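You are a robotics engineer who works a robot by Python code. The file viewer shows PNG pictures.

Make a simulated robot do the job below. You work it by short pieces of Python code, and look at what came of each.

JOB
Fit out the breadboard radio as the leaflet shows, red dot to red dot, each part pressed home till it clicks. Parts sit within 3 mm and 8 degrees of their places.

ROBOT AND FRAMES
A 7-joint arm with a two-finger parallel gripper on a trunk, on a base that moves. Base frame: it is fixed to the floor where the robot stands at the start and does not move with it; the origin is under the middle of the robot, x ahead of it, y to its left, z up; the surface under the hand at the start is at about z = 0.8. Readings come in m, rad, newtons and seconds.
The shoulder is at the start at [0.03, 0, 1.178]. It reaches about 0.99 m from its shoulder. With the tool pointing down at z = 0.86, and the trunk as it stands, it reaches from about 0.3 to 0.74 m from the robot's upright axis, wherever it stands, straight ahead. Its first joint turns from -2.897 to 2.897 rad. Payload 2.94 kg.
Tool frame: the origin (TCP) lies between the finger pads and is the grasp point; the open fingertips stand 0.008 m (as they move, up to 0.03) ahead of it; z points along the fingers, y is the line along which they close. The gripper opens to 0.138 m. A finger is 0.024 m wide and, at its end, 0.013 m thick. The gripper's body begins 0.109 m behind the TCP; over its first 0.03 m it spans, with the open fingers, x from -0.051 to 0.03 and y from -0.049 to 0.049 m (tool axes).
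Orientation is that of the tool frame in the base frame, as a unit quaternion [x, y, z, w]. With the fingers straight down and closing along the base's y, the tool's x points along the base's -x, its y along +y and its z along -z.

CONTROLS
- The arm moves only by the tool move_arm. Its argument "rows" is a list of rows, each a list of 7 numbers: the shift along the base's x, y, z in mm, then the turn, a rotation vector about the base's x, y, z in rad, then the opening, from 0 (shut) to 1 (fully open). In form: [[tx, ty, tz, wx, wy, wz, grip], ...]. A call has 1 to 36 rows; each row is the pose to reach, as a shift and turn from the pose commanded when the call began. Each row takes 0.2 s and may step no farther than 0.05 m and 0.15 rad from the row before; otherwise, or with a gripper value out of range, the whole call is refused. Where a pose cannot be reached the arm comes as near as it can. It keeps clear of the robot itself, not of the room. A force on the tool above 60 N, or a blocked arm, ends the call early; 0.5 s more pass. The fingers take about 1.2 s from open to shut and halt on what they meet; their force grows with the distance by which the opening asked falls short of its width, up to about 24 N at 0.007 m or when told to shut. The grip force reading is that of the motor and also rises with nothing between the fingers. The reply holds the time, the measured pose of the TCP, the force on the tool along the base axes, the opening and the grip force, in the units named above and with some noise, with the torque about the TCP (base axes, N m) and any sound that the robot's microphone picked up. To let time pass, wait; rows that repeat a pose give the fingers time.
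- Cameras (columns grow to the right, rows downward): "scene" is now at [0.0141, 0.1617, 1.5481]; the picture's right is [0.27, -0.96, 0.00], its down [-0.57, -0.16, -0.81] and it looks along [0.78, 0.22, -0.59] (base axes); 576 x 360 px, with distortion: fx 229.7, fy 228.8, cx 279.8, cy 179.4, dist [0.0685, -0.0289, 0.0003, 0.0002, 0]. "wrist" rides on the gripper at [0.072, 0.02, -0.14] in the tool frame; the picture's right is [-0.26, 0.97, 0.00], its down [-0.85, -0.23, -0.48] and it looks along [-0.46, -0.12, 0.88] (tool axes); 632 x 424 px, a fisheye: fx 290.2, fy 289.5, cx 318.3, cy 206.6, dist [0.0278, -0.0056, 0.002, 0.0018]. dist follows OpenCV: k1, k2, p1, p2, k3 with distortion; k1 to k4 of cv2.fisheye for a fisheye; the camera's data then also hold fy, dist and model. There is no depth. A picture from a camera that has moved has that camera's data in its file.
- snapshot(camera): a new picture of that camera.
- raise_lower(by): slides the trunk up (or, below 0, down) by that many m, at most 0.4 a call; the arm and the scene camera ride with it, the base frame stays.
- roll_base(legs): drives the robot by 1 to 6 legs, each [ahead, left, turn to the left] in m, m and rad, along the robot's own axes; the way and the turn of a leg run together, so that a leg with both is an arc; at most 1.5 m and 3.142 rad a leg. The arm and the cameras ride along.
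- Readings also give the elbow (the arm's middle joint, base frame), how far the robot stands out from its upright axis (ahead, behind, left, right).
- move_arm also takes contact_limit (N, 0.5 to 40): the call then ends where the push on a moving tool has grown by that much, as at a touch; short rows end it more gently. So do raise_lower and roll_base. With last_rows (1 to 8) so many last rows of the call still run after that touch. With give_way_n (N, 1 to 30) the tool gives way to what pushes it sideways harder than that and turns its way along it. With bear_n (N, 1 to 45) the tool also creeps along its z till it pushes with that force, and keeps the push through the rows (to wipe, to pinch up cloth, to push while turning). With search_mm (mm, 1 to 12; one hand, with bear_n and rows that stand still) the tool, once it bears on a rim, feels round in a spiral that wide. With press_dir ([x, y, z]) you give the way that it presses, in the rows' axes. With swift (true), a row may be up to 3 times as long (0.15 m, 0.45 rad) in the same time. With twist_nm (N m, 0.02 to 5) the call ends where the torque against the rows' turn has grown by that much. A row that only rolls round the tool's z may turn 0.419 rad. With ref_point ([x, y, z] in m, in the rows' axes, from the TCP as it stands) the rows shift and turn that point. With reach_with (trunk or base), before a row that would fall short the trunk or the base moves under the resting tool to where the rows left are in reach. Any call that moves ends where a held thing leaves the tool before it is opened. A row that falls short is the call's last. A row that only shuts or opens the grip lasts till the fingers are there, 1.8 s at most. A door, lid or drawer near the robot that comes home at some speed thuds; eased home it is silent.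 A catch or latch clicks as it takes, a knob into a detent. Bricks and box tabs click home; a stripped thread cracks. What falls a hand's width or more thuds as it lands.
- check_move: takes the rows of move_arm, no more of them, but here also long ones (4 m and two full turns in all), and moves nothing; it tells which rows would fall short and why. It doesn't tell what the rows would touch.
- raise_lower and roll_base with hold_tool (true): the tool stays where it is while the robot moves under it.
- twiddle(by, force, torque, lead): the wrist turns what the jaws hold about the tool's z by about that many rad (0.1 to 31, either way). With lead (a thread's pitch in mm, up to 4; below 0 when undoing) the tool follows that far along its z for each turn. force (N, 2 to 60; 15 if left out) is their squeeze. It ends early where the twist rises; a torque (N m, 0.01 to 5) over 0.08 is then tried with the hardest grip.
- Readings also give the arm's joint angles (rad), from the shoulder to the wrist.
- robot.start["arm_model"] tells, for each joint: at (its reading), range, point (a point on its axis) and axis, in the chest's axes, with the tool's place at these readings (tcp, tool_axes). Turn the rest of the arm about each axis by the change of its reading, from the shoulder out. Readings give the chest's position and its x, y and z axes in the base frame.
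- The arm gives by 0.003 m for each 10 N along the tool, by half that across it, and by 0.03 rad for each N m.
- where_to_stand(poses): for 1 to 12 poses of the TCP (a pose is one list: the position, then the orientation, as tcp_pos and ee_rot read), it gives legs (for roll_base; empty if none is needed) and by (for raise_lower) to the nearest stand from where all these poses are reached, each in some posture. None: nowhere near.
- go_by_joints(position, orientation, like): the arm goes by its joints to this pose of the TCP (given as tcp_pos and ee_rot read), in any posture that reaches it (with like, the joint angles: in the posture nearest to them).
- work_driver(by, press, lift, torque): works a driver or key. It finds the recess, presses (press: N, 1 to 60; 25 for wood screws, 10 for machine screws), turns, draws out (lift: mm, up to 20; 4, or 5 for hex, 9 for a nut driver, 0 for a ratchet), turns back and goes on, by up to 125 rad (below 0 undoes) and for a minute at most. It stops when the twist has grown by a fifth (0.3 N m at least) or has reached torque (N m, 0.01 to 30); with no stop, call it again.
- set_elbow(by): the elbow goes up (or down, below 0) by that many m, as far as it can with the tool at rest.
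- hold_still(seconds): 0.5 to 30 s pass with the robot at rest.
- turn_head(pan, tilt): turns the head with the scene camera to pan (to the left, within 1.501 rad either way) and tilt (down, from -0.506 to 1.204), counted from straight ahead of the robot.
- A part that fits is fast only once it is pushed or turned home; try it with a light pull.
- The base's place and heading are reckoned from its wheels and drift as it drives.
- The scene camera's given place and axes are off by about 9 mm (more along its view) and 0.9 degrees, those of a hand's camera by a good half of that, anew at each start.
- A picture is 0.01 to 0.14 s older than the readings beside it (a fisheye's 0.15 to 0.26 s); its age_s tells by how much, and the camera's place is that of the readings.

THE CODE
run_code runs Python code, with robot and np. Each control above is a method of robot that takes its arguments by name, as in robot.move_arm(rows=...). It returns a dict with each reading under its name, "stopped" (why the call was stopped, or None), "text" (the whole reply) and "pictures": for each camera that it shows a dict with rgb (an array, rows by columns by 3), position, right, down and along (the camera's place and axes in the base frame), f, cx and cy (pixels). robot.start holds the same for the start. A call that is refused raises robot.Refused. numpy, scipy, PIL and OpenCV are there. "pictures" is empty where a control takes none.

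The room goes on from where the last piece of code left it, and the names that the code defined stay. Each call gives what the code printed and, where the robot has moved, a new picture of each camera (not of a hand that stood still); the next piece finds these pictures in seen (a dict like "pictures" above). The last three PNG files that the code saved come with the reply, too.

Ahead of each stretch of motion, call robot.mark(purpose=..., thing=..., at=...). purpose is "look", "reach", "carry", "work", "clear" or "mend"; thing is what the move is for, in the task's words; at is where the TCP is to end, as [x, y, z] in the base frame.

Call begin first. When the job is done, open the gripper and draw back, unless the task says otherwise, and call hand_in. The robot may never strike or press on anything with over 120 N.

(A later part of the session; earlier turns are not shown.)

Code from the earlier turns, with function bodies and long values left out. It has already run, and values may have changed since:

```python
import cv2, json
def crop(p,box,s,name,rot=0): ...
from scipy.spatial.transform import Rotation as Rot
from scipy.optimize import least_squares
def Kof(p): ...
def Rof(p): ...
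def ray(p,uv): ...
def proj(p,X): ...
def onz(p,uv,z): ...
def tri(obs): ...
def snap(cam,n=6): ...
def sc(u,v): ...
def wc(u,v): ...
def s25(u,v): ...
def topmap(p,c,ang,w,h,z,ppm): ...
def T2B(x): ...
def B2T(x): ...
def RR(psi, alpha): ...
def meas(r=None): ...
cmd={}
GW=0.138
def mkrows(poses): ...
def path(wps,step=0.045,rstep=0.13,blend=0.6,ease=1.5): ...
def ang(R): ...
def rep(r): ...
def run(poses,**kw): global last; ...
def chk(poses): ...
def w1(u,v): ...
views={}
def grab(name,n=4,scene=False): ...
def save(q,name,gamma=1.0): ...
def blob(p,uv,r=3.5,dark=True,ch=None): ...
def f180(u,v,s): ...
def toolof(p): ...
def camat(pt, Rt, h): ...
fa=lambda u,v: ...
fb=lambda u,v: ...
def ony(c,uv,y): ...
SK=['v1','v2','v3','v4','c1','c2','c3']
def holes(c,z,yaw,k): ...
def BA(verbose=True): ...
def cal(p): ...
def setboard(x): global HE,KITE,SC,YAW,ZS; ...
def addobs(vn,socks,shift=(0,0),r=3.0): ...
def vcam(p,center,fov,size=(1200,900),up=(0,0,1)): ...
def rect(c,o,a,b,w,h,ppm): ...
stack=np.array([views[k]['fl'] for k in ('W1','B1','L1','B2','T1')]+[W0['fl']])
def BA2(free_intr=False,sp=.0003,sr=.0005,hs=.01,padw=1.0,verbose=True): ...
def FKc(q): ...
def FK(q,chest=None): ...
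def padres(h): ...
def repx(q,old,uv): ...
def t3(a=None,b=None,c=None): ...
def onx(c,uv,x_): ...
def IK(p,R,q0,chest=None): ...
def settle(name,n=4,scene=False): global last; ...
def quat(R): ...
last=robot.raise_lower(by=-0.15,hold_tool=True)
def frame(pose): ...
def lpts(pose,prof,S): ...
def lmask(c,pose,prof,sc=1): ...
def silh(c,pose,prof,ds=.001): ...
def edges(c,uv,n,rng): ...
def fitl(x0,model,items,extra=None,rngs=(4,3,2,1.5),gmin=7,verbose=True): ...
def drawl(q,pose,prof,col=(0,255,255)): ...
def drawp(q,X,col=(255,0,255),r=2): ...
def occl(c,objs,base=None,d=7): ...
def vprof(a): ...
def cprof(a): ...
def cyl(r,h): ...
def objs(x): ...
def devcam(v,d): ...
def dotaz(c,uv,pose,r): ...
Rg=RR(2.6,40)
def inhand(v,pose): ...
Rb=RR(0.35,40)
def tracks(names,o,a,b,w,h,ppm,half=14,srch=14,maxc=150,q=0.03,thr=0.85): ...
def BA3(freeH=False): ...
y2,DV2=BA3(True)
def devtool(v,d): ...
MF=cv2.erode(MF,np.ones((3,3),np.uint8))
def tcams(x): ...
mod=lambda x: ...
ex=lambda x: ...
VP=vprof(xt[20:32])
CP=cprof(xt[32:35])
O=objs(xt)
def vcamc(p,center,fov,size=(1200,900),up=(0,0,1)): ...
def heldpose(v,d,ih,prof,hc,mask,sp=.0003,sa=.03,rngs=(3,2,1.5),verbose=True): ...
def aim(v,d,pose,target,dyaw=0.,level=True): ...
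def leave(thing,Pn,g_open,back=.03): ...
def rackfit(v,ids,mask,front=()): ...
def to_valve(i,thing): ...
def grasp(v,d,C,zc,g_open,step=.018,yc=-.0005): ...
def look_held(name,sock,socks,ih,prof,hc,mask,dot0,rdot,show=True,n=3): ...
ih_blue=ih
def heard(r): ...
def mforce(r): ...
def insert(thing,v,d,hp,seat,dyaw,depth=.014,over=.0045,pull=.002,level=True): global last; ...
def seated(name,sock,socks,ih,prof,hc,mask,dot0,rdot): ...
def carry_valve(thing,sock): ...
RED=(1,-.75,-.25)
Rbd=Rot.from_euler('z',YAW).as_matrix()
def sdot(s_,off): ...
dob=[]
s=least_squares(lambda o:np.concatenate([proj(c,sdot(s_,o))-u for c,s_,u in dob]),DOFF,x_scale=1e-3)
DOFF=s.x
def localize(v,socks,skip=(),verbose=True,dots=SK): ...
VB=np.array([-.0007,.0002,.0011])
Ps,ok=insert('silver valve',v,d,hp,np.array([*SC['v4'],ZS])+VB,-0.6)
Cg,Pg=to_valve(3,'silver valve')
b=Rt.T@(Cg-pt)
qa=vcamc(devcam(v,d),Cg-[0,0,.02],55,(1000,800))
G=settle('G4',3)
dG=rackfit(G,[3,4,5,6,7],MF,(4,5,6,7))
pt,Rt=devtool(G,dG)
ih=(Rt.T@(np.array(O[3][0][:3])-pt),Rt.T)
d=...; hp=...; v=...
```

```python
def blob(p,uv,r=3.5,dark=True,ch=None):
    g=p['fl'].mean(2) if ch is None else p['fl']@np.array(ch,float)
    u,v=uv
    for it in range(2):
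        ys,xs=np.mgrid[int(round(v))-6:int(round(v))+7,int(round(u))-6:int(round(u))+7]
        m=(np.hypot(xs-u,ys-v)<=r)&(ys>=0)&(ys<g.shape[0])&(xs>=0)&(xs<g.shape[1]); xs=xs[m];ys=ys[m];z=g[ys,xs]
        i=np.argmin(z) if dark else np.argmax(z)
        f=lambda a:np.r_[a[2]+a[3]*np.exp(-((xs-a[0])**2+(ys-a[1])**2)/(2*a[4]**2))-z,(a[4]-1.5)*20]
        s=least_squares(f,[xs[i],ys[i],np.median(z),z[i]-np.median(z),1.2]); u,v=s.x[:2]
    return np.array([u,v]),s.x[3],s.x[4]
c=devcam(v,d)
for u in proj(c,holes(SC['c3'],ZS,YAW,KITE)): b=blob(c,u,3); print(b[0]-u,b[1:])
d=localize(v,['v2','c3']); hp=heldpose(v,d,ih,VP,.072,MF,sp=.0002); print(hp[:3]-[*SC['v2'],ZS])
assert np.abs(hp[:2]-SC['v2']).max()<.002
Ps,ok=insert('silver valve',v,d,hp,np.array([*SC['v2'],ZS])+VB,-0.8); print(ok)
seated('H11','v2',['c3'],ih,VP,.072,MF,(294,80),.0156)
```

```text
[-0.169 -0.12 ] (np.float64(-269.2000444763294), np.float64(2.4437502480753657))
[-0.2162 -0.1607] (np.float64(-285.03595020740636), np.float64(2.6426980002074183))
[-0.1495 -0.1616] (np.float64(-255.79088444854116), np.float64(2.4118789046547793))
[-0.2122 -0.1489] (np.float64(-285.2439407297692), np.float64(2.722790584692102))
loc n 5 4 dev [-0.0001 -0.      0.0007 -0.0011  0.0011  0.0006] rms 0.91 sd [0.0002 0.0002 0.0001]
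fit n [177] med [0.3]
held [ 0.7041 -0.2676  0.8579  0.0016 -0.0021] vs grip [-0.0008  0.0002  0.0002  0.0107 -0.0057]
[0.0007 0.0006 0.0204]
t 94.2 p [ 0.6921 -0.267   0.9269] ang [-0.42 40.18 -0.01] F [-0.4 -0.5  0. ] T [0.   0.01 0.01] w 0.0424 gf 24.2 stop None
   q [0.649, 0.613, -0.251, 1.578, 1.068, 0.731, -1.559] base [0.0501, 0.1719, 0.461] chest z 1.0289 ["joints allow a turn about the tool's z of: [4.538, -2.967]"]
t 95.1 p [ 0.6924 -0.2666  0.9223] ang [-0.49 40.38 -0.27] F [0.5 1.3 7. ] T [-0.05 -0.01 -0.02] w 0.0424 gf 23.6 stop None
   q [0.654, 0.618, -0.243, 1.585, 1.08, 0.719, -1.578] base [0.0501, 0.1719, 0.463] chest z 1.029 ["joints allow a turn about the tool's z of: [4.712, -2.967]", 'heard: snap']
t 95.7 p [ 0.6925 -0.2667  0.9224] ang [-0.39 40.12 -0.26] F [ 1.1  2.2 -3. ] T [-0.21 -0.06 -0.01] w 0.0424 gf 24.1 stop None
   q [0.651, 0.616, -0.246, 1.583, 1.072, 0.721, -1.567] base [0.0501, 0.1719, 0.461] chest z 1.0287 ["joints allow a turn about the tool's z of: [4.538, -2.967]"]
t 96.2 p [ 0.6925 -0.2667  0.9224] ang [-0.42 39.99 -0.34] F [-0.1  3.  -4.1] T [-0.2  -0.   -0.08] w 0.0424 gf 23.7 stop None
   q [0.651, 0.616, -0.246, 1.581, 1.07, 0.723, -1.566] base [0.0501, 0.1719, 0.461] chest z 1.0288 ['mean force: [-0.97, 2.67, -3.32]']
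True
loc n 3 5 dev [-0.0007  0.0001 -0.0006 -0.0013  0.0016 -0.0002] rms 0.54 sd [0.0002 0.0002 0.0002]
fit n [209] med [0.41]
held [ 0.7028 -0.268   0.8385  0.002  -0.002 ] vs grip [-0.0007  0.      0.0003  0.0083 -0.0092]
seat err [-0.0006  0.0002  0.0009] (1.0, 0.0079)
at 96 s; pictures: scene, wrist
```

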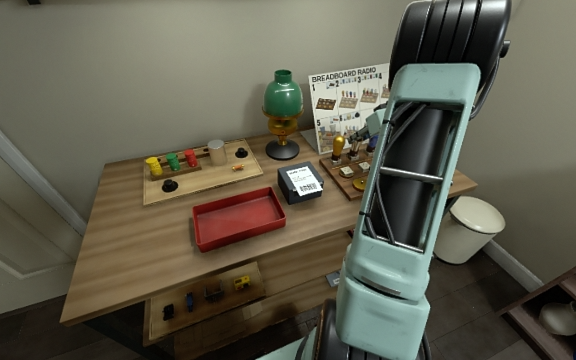

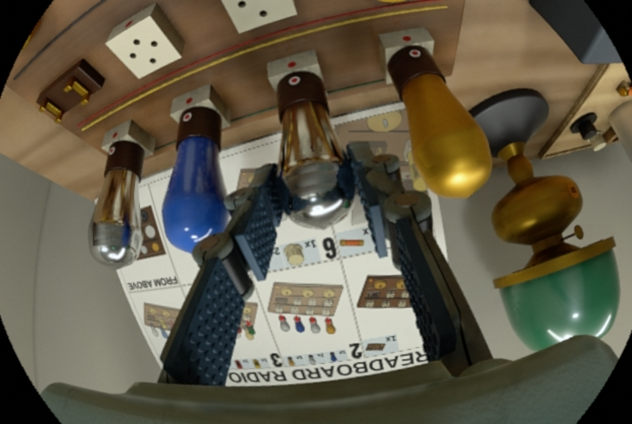

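```python
HC=.029
def to_coil(i,thing,back=.085):
    Cg=np.array(O[i][0][:3])+[0,0,HC]; Pg=Cg-Rg[:,2]*.015
    robot.mark(purpose='reach',thing=thing,at=T2B(Pg).tolist()); R=cmd['R']; p=cmd['p']; g=cmd['g']
    run(path([(p-R[:,2]*back,R,g),([.67,-.06,.99],Rg,g),([.74,.18,.98],Rg,.041/GW),(Cg-Rg[:,2]*.11,Rg,.041/GW),(Cg-Rg[:,2]*.07,Rg,.041/GW)],blend=2))
    return Cg,Pg
leave('silver valve',Ps+[0,.0005,0],.054)
Cg,Pg=to_coil(4,'red coil')
MC=np.ones((424,632),np.uint8)
cv2.fillPoly(MC,[np.array([(334,141),(375,136),(412,152),(446,200),(500,350),(632,330),(632,424),(410,424),(385,265),(358,265),(340,190)],np.int32)],0)
cv2.fillPoly(MC,[np.array([(250,165),(286,156),(297,198),(280,285),(248,330),(240,424),(0,424),(0,380),(150,375),(180,240),(215,190)],np.int32)],0)
MC[stack.max((0,3))<12]=0; MC[:2]=0; MC=cv2.erode(MC,np.ones((3,3),np.uint8))
v=settle('T7',3); d=rackfit(v,[4,5,6,7],MC); pt,Rt=devtool(v,d); b=Rt.T@(Cg-pt); print('coil in tool',b,ang(Rt))
qa=vcamc(devcam(v,d),Cg,55,(1200,900))
for o in O[4:8]: drawl(qa,*o)
save(qa,'a.png',.8)
```

```text
t 97.1 p [ 0.6924 -0.267   0.9226] ang [-0.42 39.99 -0.34] F [-0.2  0.4  0.5] T [-0.02 -0.04  0.02] w 0.0538 gf 0.1 stop None
   q [0.649, 0.616, -0.246, 1.58, 1.07, 0.721, -1.564] base [0.0501, 0.1718, 0.461] chest z 1.0289 ["joints allow a turn about the tool's z of: [4.538, -2.967]"]
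t 101.1 p [0.82   0.3127 0.9068] ang [ 2.53 39.9  -0.14] F [-0.1 -0.7 -0.4] T [ 0.   -0.01 -0.03] w 0.0406 gf 0.2 stop None
   q [-0.7, 0.654, -0.504, 1.642, 0.298, 0.246, 0.087] base [0.0501, 0.1719, 0.461] chest z 1.0292 ["joints allow a turn about the tool's z of: [3.665, -4.189]"]
fit n [167, 147, 221, 158] med [0.54, 0.26, 0.24, 0.15]
dev [-0.001   0.0006 -0.0002  0.0008  0.0004  0.0008]
coil in tool [-0.0011 -0.0001  0.0694] [ 2.52 39.95  0.03]
at 102 s; pictures: scene, wrist, a.png
```

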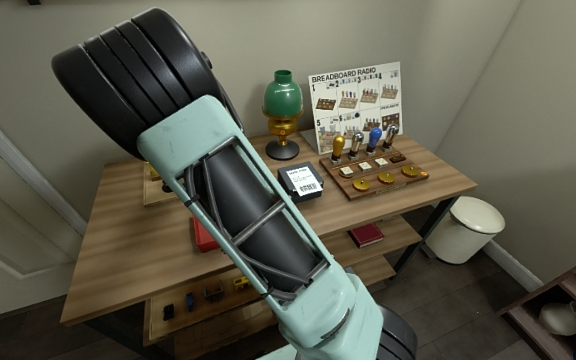

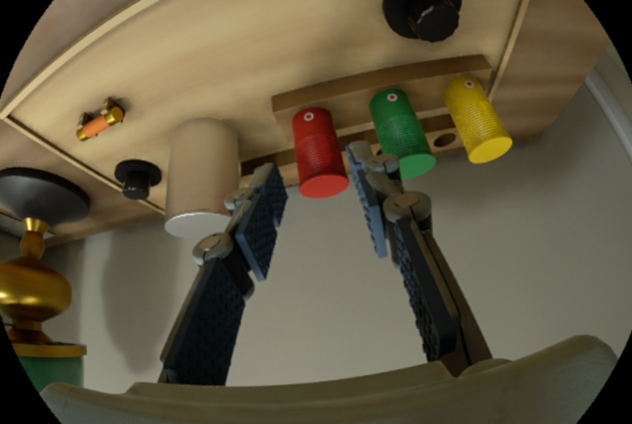

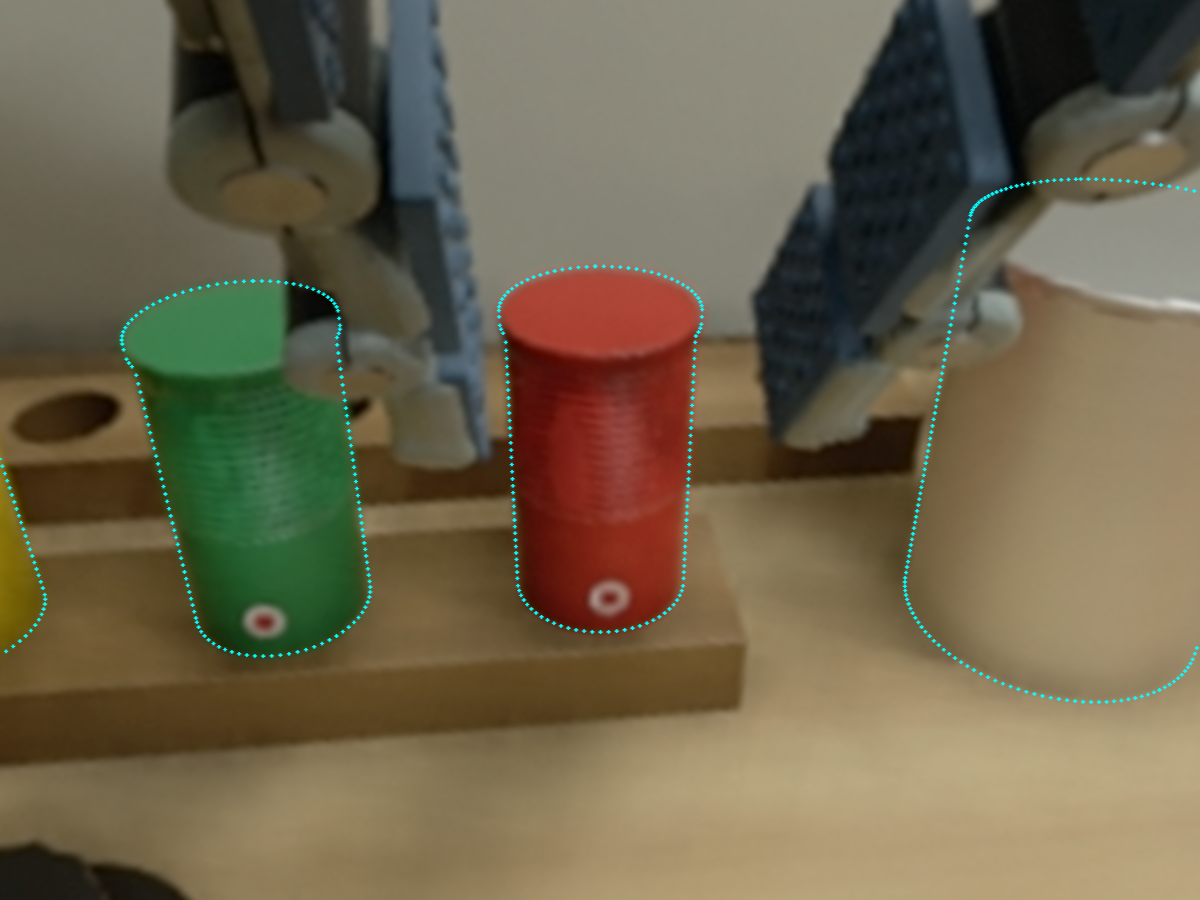

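```python
for i in (4,5,6):
    c=devcam(v,d); u=proj(c,np.array(O[i][0][:3])+[-.016,-.0007,.008]); print(i,dotaz(c,blob(c,u,2.5,ch=(0,.3,.7))[0],O[i][0],.0162))
Pg=grasp(v,d,Cg,.015,.041)
G=settle('G5',3); rep(last)
MG=np.ones((424,632),np.uint8)
cv2.fillPoly(MG,[np.array([(330,141),(375,136),(412,152),(446,200),(500,350),(632,330),(632,424),(400,424),(378,268),(352,268),(335,190)],np.int32)],0)
cv2.fillPoly(MG,[np.array([(250,162),(289,154),(302,198),(288,285),(258,330),(250,424),(0,424),(0,380),(150,375),(180,240),(215,190)],np.int32)],0)
MG[stack.max((0,3))<12]=0; MG[:2]=0
dG=rackfit(G,[4,5,6,7],MG); pt,Rt=devtool(G,dG); ih=(Rt.T@(np.array(O[4][0][:3])-pt),Rt.T); print(ih[0],Rt.T@(Cg-pt))
qa=vcamc(devcam(G,dG),Cg,50,(1200,1000))
for o in O[4:8]: drawl(qa,*o)
save(qa,'a.png',.8)
```

```text
4 (2.3, 0.0079)
5 (1.8, 0.0078)
6 (1.3, 0.0077)
t 103.0 p [0.8561 0.3144 0.8657] ang [ 2.42 39.91 -0.1 ] F [-0.3 -0.3  1. ] T [-0.01 -0.    0.04] w 0.0406 gf 0.1 stop None
   q [-0.609, 0.789, -0.433, 1.511, 0.321, 0.23, 0.073] base [0.0501, 0.1719, 0.461] chest z 1.0292 ["joints allow a turn about the tool's z of: [3.665, -4.189]"]
t 103.7 p [0.8559 0.3144 0.866 ] ang [ 2.43 39.81 -0.07] F [ 0.5 -0.3 -0.2] T [0.03 0.03 0.01] w 0.0317 gf 24.3 stop None
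   q [-0.609, 0.789, -0.433, 1.511, 0.321, 0.229, 0.073] base [0.0501, 0.1719, 0.461] chest z 1.0292 ['mean force: [0.2, 0.07, -0.04]', "joints allow a turn about the tool's z of: [3.665, -4.189]"]
t 104.2 p [0.8559 0.3144 0.866 ] ang [ 2.43 39.81 -0.07] F [ 0.6  0.1 -0.1] T [ 0.03 -0.01  0.01] w 0.0317 gf 24.1 stop None
   q [-0.609, 0.789, -0.433, 1.511, 0.321, 0.229, 0.073] base [0.0501, 0.1719, 0.461] chest z 1.0292 ['mean force: [-0.03, -0.31, -0.21]']
fit n [89, 141, 159, 142] med [0.81, 0.33, 0.21, 0.18]
dev [-0.0001  0.0006 -0.0013  0.0023  0.0005 -0.0006]
[ 0.0193 -0.0015  0.0365] [ 0.0008 -0.0015  0.0142]
at 104 s; pictures: scene, wrist, a.png
```

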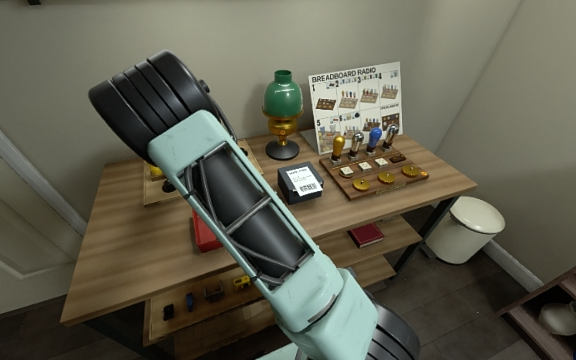

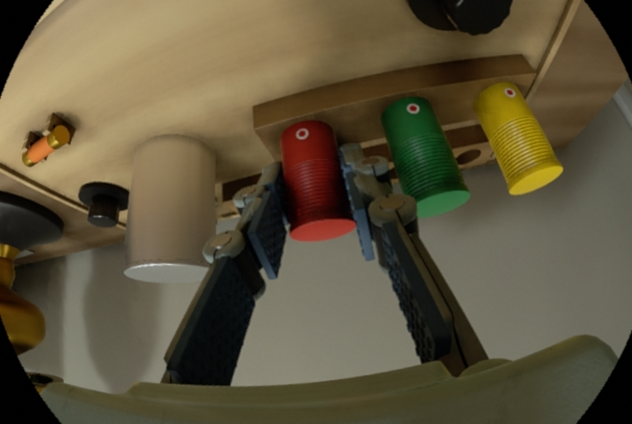

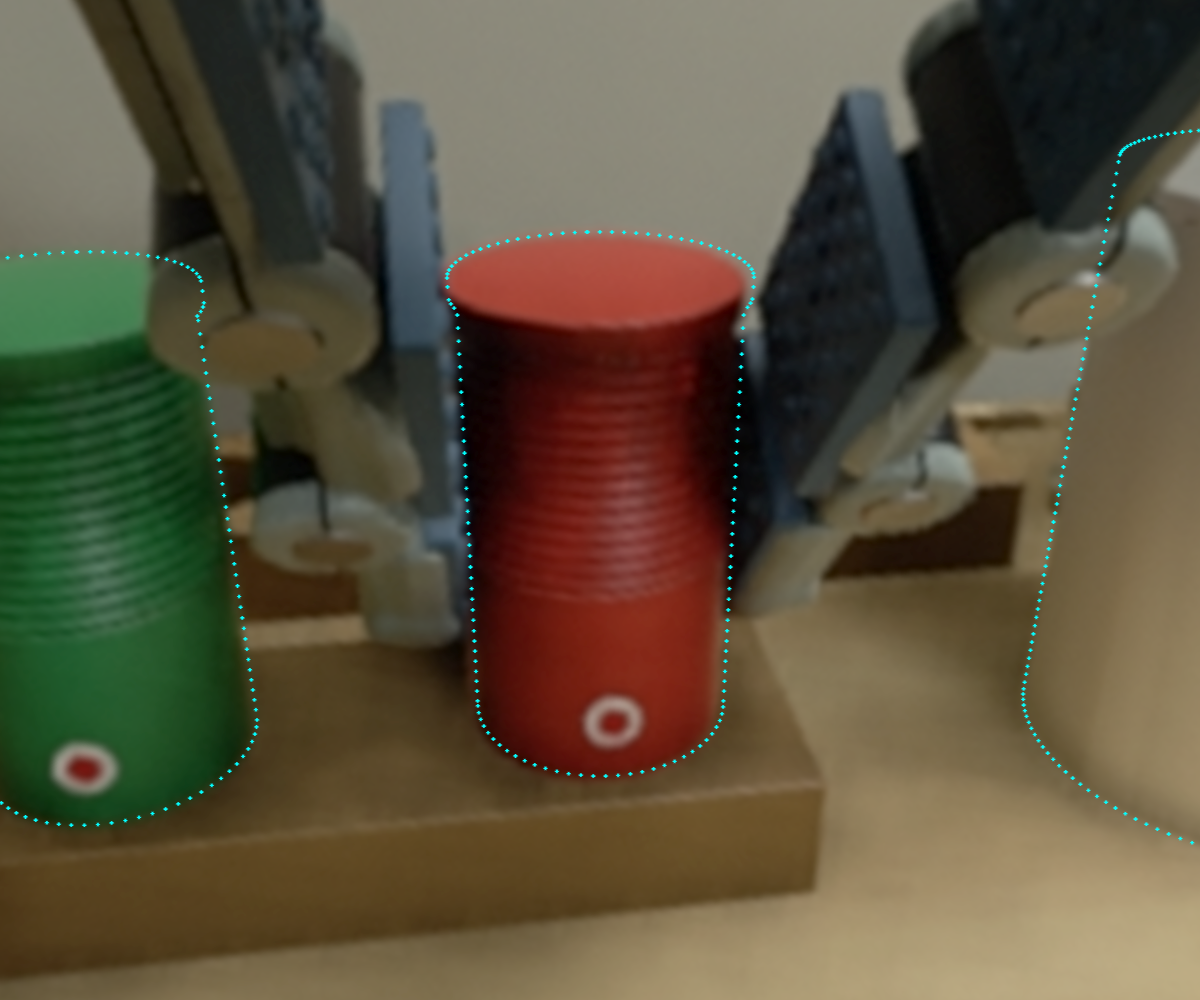

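```python
def carry_coil(thing,sock):
    p=cmd['p']; R=cmd['R']; S=np.array([*SC[sock],ZS])+[-.0105,.0005,.041]
    robot.mark(purpose='carry',thing=thing,at=T2B(S).tolist())
    ps=path([(p+[-.002,0,.11],R,0),([.69,.11,.995],R,0),([.625,-.13,.99],Rb,0),(S+[0,0,.105],Rb,0),(S+[0,0,.021],Rb,0)],blend=1.2,ease=2)
    t=robot.check_move(rows=mkrows(ps))['text']
    if 'every row' not in t: raise RuntimeError(t)
    run(ps)
ih[0][1]=-.0006
carry_coil('red coil','c2')
v,d,hp,az=look_held('H12','c2',['c1','c2','c3'],ih,CP,HC,MG,(302.5,133.5),.0162,show=False)
c=devcam(v,d); q=vcamc(c,[*SC['c2'],ZS+.035],38,(1100,1200)); drawl(q,hp,CP); drawp(q,holes(SC['c2'],ZS,YAW,KITE)); drawp(q,holes(hp[:2],hp[2]-.014,YAW,KITE),(0,255,0),1); save(q,'a.png',0.8)
```

```text
t 108.9 p [ 0.6202 -0.272   0.8999] ang [ 0.18 40.09 -0.08] F [-0.3 -0.1  0.1] T [ 0.01 -0.02 -0.01] w 0.0317 gf 23.9 stop None
   q [0.616, 0.585, -0.424, 1.765, 1.265, 0.812, -1.852] base [0.0501, 0.1719, 0.461] chest z 1.0295 ["joints allow a turn about the tool's z of: [4.887, -1.222]"]
loc n 12 6 dev [-0.0001  0.0004  0.0002 -0.0024  0.0011 -0.0039] rms 2.39 sd [0.0001 0.0001 0.0001]
fit n [80] med [0.22]
held [ 0.6313 -0.2717  0.8584 -0.0055 -0.005 ] vs grip [-0.0001  0.0003 -0.0002 -0.0015 -0.0096]
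err [-0.0001 -0.0001  0.0208] dot [301.6687 133.136 ] (1.5, 0.0081) : [-0.22, 0.14, -0.46]
torqu
at 109 s; pictures: scene, wrist, a.png
```

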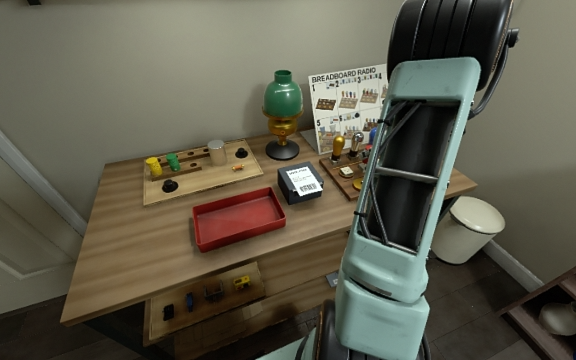

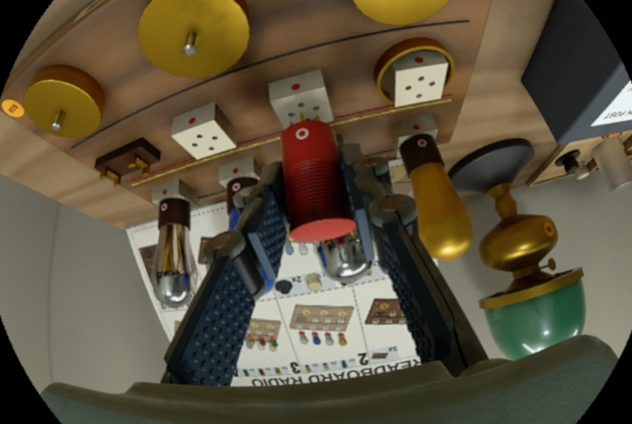

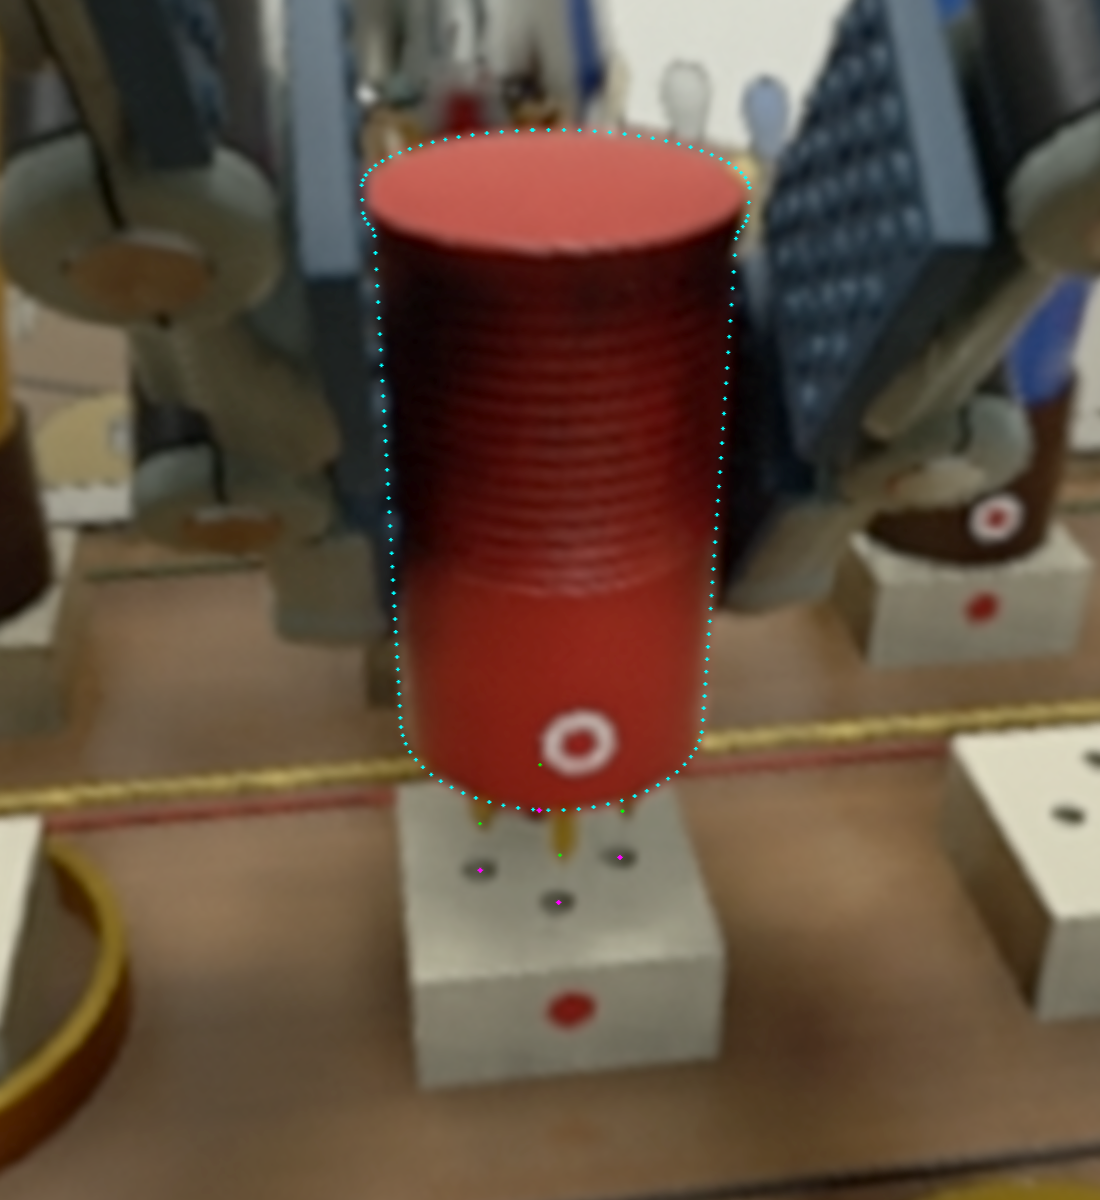

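```python
d=localize(v,['c1','c2','c3'],skip=[('c2',0)]); hp=heldpose(v,d,ih,CP,HC,MG,sp=.0002)
CB=np.array([-.0005,.0003,.0007])
Ps,ok=insert('red coil',v,d,hp,np.array([*SC['c2'],ZS])+CB,-0.6); print(ok)
seated('H13','c2',['c1','c3'],ih,CP,HC,MG,(301.7,133.1),.0162)
```

```text
loc n 11 6 dev [-0.0001  0.0004  0.0002 -0.0027  0.0009 -0.0042] rms 1.38 sd [0.0001 0.0001 0.0001]
fit n [80] med [0.22]
held [ 0.6313 -0.2716  0.8584 -0.0058 -0.0047] vs grip [-0.0001  0.0003 -0.0002 -0.0015 -0.0096]
t 110.9 p [ 0.6213 -0.2709  0.8844] ang [-0.29 39.6   0.08] F [ 0.4 -0.2 -1.4] T [-0.01  0.03  0.01] w 0.0317 gf 24.2 stop None
   q [0.62, 0.609, -0.41, 1.772, 1.29, 0.791, -1.873] base [0.0501, 0.1719, 0.461] chest z 1.0295 ["joints allow a turn about the tool's z of: [4.887, -1.222]"]
t 112.0 p [ 0.6213 -0.2705  0.8806] ang [-0.3  40.06 -0.02] F [0.4 1.5 7.3] T [ 0.   -0.01 -0.01] w 0.0317 gf 24.1 stop None
   q [0.627, 0.616, -0.403, 1.775, 1.307, 0.785, -1.894] base [0.0501, 0.1719, 0.461] chest z 1.0296 ["joints allow a turn about the tool's z of: [4.887, -1.047]", 'heard: snap']
t 112.6 p [ 0.6214 -0.2706  0.8806] ang [-0.35 39.79 -0.07] F [ 1.2 -0.  -3.7] T [-0.09 -0.2   0.02] w 0.0317 gf 23.8 stop None
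   q [0.627, 0.613, -0.403, 1.777, 1.302, 0.784, -1.888] base [0.0501, 0.1719, 0.461] chest z 1.0293 ["joints allow a turn about the tool's z of: [4.887, -1.222]"]
t 113.1 p [ 0.6214 -0.2706  0.8807] ang [-0.3  39.71  0.06] F [-0.4  0.6 -5.6] T [-0.06 -0.07  0.  ] w 0.0317 gf 23.9 stop None
   q [0.625, 0.613, -0.403, 1.775, 1.3, 0.784, -1.887] base [0.0501, 0.1719, 0.461] chest z 1.0294 ['mean force: [-0.58, 0.09, -5.19]']
True
loc n 8 6 dev [ 0.0009 -0.0012  0.0007 -0.0013 -0.0006 -0.0006] rms 0.95 sd [0.0001 0.0001 0.    ]
fit n [94] med [0.26]
held [ 0.6322 -0.2715  0.8381 -0.0126  0.001 ] vs grip [ 0.0004 -0.     -0.0003 -0.0158  0.    ]
seat err [0.0008 0.     0.0006] (0.7, 0.0082)
at 113 s; pictures: scene, wrist
```

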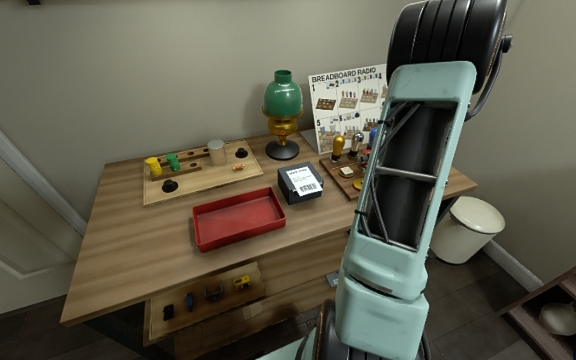

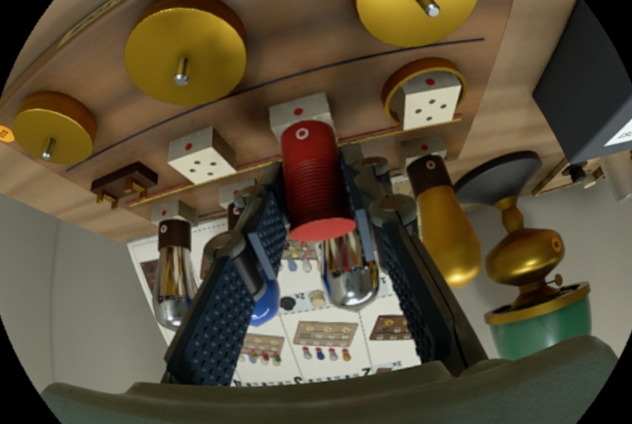

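```python
def fetch_coil(i,thing,ids,sock,socks,tag):
    Cg,Pg=to_coil(i,thing,.10)
    v=settle('T'+tag,3); d=rackfit(v,ids,MC); pt,Rt=devtool(v,d); b=Rt.T@(Cg-pt); print('coil in tool',b,ang(Rt))
    qa=vcamc(devcam(v,d),Cg,55,(1000,800))
    for j in ids: drawl(qa,*O[j])
    save(qa,'b.png',.8)
    assert np.abs(b-[0,0,.07]).max()<.003
    grasp(v,d,Cg,.015,.041)
    G=settle('G'+tag,3); dG=rackfit(G,ids,MG); pt,Rt=devtool(G,dG); ih=(Rt.T@(np.array(O[i][0][:3])-pt),Rt.T); print(ih[0]); ih[0][1]=-.0005
    assert .030<last['gripper_width']<.034
    carry_coil(thing,sock)
    v=settle('H'+tag,3); d=localize(v,socks,skip=[(sock,0)]); hp=heldpose(v,d,ih,CP,HC,MG,sp=.0002); c=devcam(v,d)
    du=blob(c,proj(c,hp[:3]+[-.016,0,.008]),3.0,ch=(0,.3,.7))[0]; az=dotaz(c,du,hp,.0162); print('err',hp[:3]-[*SC[sock],ZS],du,az)
    q=vcamc(c,[*SC[sock],ZS+.035],38,(1000,1100)); drawl(q,hp,CP); drawp(q,holes(SC[sock],ZS,YAW,KITE)); drawp(q,holes(hp[:2],hp[2]-.014,YAW,KITE),(0,0,255),1); save(q,'a.png',0.8)
    return v,d,hp,az,ih,du
leave('red coil',Ps,.042)
v,d,hp,az,ih,du=fetch_coil(5,'green coil',[5,6,7],'c1',['c1','c3'],'g')
```

```text
t 114.1 p [ 0.6203 -0.2707  0.8803] ang [-0.34 39.68 -0.05] F [-0.8  0.3  0. ] T [ 0.    0.   -0.04] w 0.0414 gf 0.0 stop None
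   q [0.625, 0.613, -0.405, 1.775, 1.299, 0.784, -1.885] base [0.0501, 0.1719, 0.461] chest z 1.0295 ["joints allow a turn about the tool's z of: [4.887, -2.967]"]
t 118.5 p [0.818  0.3731 0.9082] ang [ 2.38 39.83  0.19] F [-0.1  0.8 -0.1] T [-0.02 -0.02  0.02] w 0.0414 gf 0.0 stop None
   q [-0.881, 0.747, -0.654, 1.548, 0.417, 0.33, 0.124] base [0.0501, 0.1719, 0.461] chest z 1.0291 ["joints allow a turn about the tool's z of: [3.491, -4.189]"]
fit n [173, 144, 223] med [0.46, 0.13, 0.13]
dev [-0.0007  0.0006 -0.0003  0.0032  0.0026  0.0007]
coil in tool [ 0.0003 -0.001   0.0696] [ 2.53 39.73  0.48]
t 120.3 p [0.852  0.374  0.8658] ang [ 2.35 39.7   0.11] F [-0.4 -0.  -0.4] T [ 0.   -0.01  0.03] w 0.0414 gf 0.1 stop None
   q [-0.78, 0.871, -0.581, 1.428, 0.443, 0.305, 0.108] base [0.0501, 0.1719, 0.461] chest z 1.0291 ["joints allow a turn about the tool's z of: [3.316, -4.189]"]
t 121.0 p [0.8516 0.374  0.866 ] ang [ 2.54 39.89  0.24] F [ 0.5 -0.9  0.2] T [ 0.    0.01 -0.01] w 0.0319 gf 24.1 stop None
   q [-0.78, 0.869, -0.579, 1.429, 0.443, 0.304, 0.108] base [0.0501, 0.1719, 0.461] chest z 1.0291 ['mean force: [-0.04, 0.41, 0.19]', "joints allow a turn about the tool's z of: [3.316, -4.189]"]
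fit n [82, 120, 183] med [0.27, 0.24, 0.12]
dev [-0.0015  0.0011 -0.0003  0.0015  0.0008  0.0003]
[ 0.0178 -0.0008  0.0366]
t 126.0 p [ 0.6196 -0.1947  0.9013] ang [ 0.37 39.84 -0.21] F [ 0.4 -0.5  0.5] T [0.02 0.01 0.03] w 0.0319 gf 24.5 stop None
   q [0.37, 0.48, -0.565, 1.977, 1.384, 0.747, -1.916] base [0.0501, 0.1719, 0.461] chest z 1.0294 ["joints allow a turn about the tool's z of: [4.887, -1.047]"]
loc n 7 6 dev [ 0.0009 -0.0007 -0.0004 -0.0017  0.0004 -0.0002] rms 1.41 sd [0.0003 0.0001 0.0002]
fit n [83] med [0.25]
held [ 0.6319 -0.1964  0.8602 -0.0022  0.0045] vs grip [-0.0001  0.0001 -0.     -0.0019 -0.0069]
err [0.0011 0.0003 0.0226] [302.4715 136.042 ] (1.9, 0.0081)
at 126 s; pictures: scene, wrist, b.png, a.png
```

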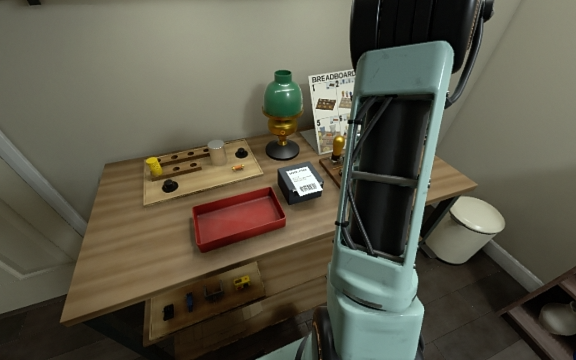

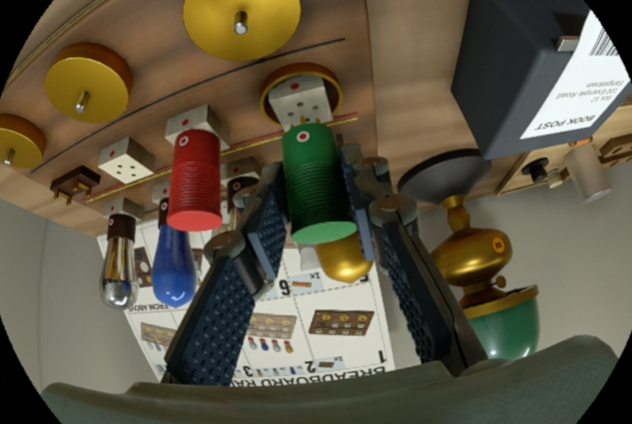

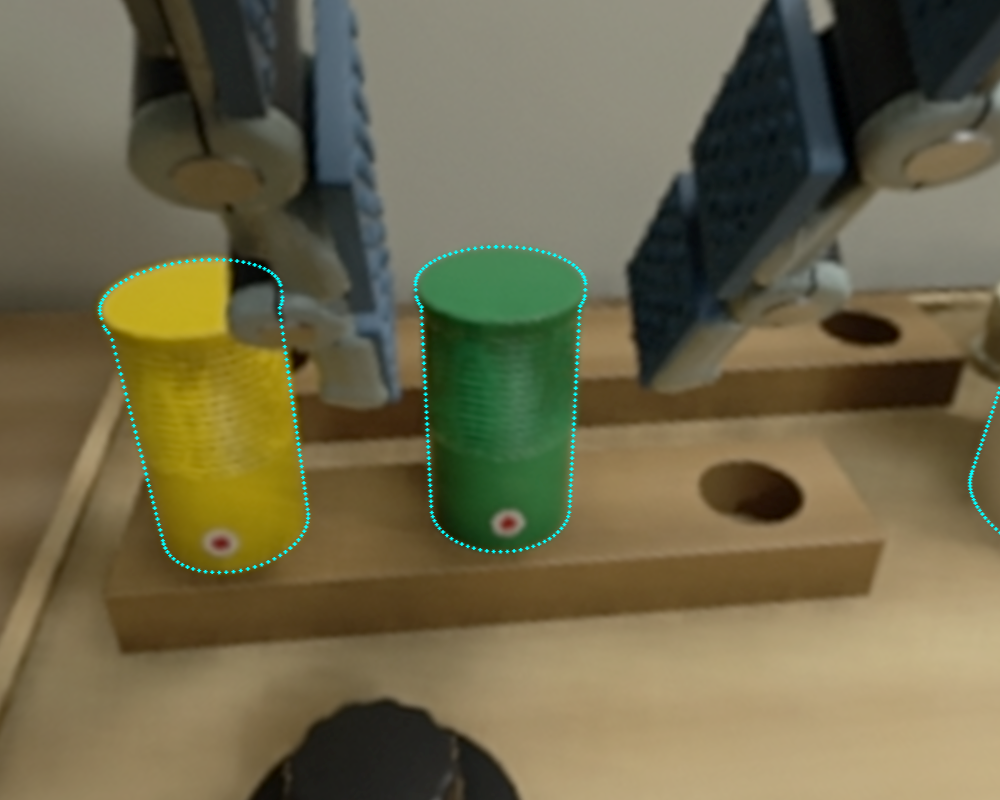

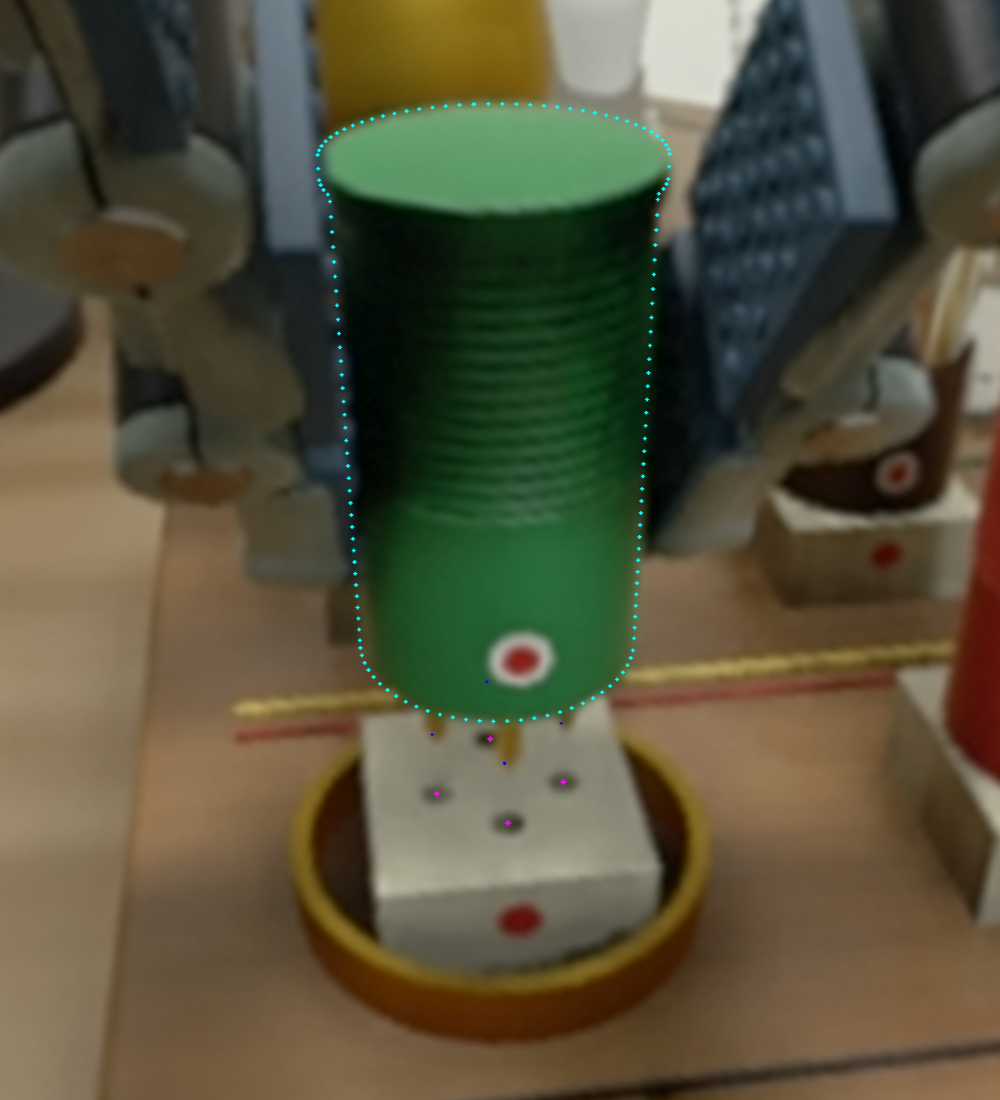

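```python
CB=np.array([.0001,.0003,.0006])
Ps,ok=insert('green coil',v,d,hp,np.array([*SC['c1'],ZS])+CB,-0.8,pull=.0015); print(ok)
seated('H14','c1',['c3'],ih,CP,HC,MG,du,.0162)
crop(views['H14'],(200,40,420,260),4,'c.png',180)
if ok:
    leave('green coil',Ps,.042)
    v,d,hp,az,ih,du=fetch_coil(6,'yellow coil',[6,7],'c3',['c3'],'y')
```

```text
t 128.3 p [ 0.6208 -0.196   0.8815] ang [-0.67 39.92  0.02] F [ 0.2 -0.5 -0.5] T [-0.   -0.01  0.01] w 0.0319 gf 24.3 stop None
   q [0.367, 0.518, -0.569, 1.993, 1.463, 0.745, -1.977] base [0.0501, 0.1719, 0.461] chest z 1.0293 ["joints allow a turn about the tool's z of: [4.887, -1.047]"]
t 129.3 p [ 0.6192 -0.1962  0.8774] ang [-0.47 40.1   0.16] F [-1.1  2.3 11. ] T [ 0.08  0.06 -0.05] w 0.0319 gf 24.2 stop None
   q [0.374, 0.527, -0.562, 1.993, 1.478, 0.749, -1.995] base [0.0501, 0.1719, 0.463] chest z 1.0284 ["joints allow a turn about the tool's z of: [4.887, -1.047]", 'heard: snap']
t 129.9 p [ 0.6192 -0.1962  0.8774] ang [-0.47 40.1   0.16] F [ 0.8  1.9 -1.4] T [-0.   -0.17  0.03] w 0.0319 gf 24.2 stop None
   q [0.374, 0.524, -0.562, 1.997, 1.475, 0.747, -1.993] base [0.0501, 0.1719, 0.461] chest z 1.0278 ["joints allow a turn about the tool's z of: [4.887, -1.047]"]
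t 130.4 p [ 0.6192 -0.1962  0.8774] ang [-0.49 39.96  0.19] F [ 0.7  2.4 -2.6] T [-0.  -0.1  0. ] w 0.0319 gf 24.0 stop None
   q [0.374, 0.524, -0.562, 1.995, 1.475, 0.747, -1.991] base [0.0501, 0.1719, 0.461] chest z 1.028 ['mean force: [0.06, 2.7, -2.28]']
True
loc n 4 5 dev [ 0.0013 -0.001  -0.0006 -0.0008  0.0001  0.0001] rms 0.34 sd [0.0003 0.0001 0.0002]
fit n [87] med [0.26]
held [ 0.6313 -0.1962  0.8381 -0.0021 -0.0073] vs grip [-0.0001  0.0002 -0.0001  0.0003 -0.011 ]
seat err [0.0004 0.0005 0.0005] (1.2, 0.0082)
t 131.2 p [ 0.6201 -0.1971  0.8786] ang [-0.53 39.94  0.09] F [-0.4  0.6 -0.2] T [0.01 0.03 0.02] w 0.0415 gf 0.1 stop None
   q [0.375, 0.525, -0.564, 1.993, 1.473, 0.749, -1.991] base [0.0501, 0.1718, 0.461] chest z 1.0281 ["joints allow a turn about the tool's z of: [4.887, -1.047]"]
t 135.7 p [0.8142 0.4338 0.9081] ang [ 2.6  39.76 -0.25] F [ 0.5  0.4 -0.1] T [0.03 0.03 0.01] w 0.0415 gf 0.1 stop None
   q [-1.051, 0.881, -0.843, 1.429, 0.593, 0.449, 0.129] base [0.0501, 0.1718, 0.461] chest z 1.0297 ["joints allow a turn about the tool's z of: [3.142, -4.189]"]
fit n [170, 237] med [0.22, 0.13]
dev [-0.0008  0.0013 -0.0006  0.001   0.0025 -0.0005]
coil in tool [-0.0003 -0.0009  0.0701] [ 2.55 39.68  0.  ]
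t 137.5 p [0.8509 0.434  0.8651] ang [ 2.64 39.79 -0.15] F [0.7 0.2 0.1] T [ 0.   -0.01  0.  ] w 0.0415 gf 0.1 stop None
   q [-0.941, 1.002, -0.777, 1.292, 0.618, 0.435, 0.129] base [0.0501, 0.1719, 0.461] chest z 1.0296 ["joints allow a turn about the tool's z of: [3.142, -4.189]"]
t 138.2 p [0.8509 0.434  0.8655] ang [ 2.46 39.94  0.01] F [ 0.4 -0.3  1.4] T [-0.01 -0.02  0.01] w 0.0319 gf 23.6 stop None
   q [-0.941, 0.997, -0.773, 1.3, 0.62, 0.428, 0.126] base [0.0501, 0.1719, 0.461] chest z 1.0296 ['mean force: [0.12, 0.15, 0.1]', "joints allow a turn about the tool's z of: [3.142, -4.189]"]
fit n [86, 216] med [0.13, 0.12]
dev [-0.0012  0.0013 -0.0012  0.0009  0.0012 -0.0018]
[ 0.0187 -0.0007  0.0366]
t 144.3 p [ 0.6223 -0.3413  0.9008] ang [ 0.4  39.97 -0.13] F [-0.5  0.3 -0.6] T [-0.   -0.01 -0.01] w 0.0319 gf 23.1 stop None
   q [0.557, 0.792, -0.693, 1.515, 1.367, 1.061, -1.817] base [0.0501, 0.1719, 0.461] chest z 1.0281 ["joints allow a turn about the tool's z of: [4.712, -1.222]"]
loc n 3 4 dev [ 0.0007 -0.001  -0.     -0.0009 -0.0002 -0.0005] rms 1.5 sd [0.0002 0.0001 0.0002]
fit n [86] med [0.19]
held [ 0.6333 -0.3419  0.8599 -0.0162  0.0218] vs grip [ 0.0002 -0.0005 -0.0001 -0.0126  0.0169]
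err [ 0.0014 -0.0004  0.0223] [302.1458 134.3253] (0.2, 0.0082)
at 145 s; pictures: scene, wrist, c.png, b.png, a.png
```

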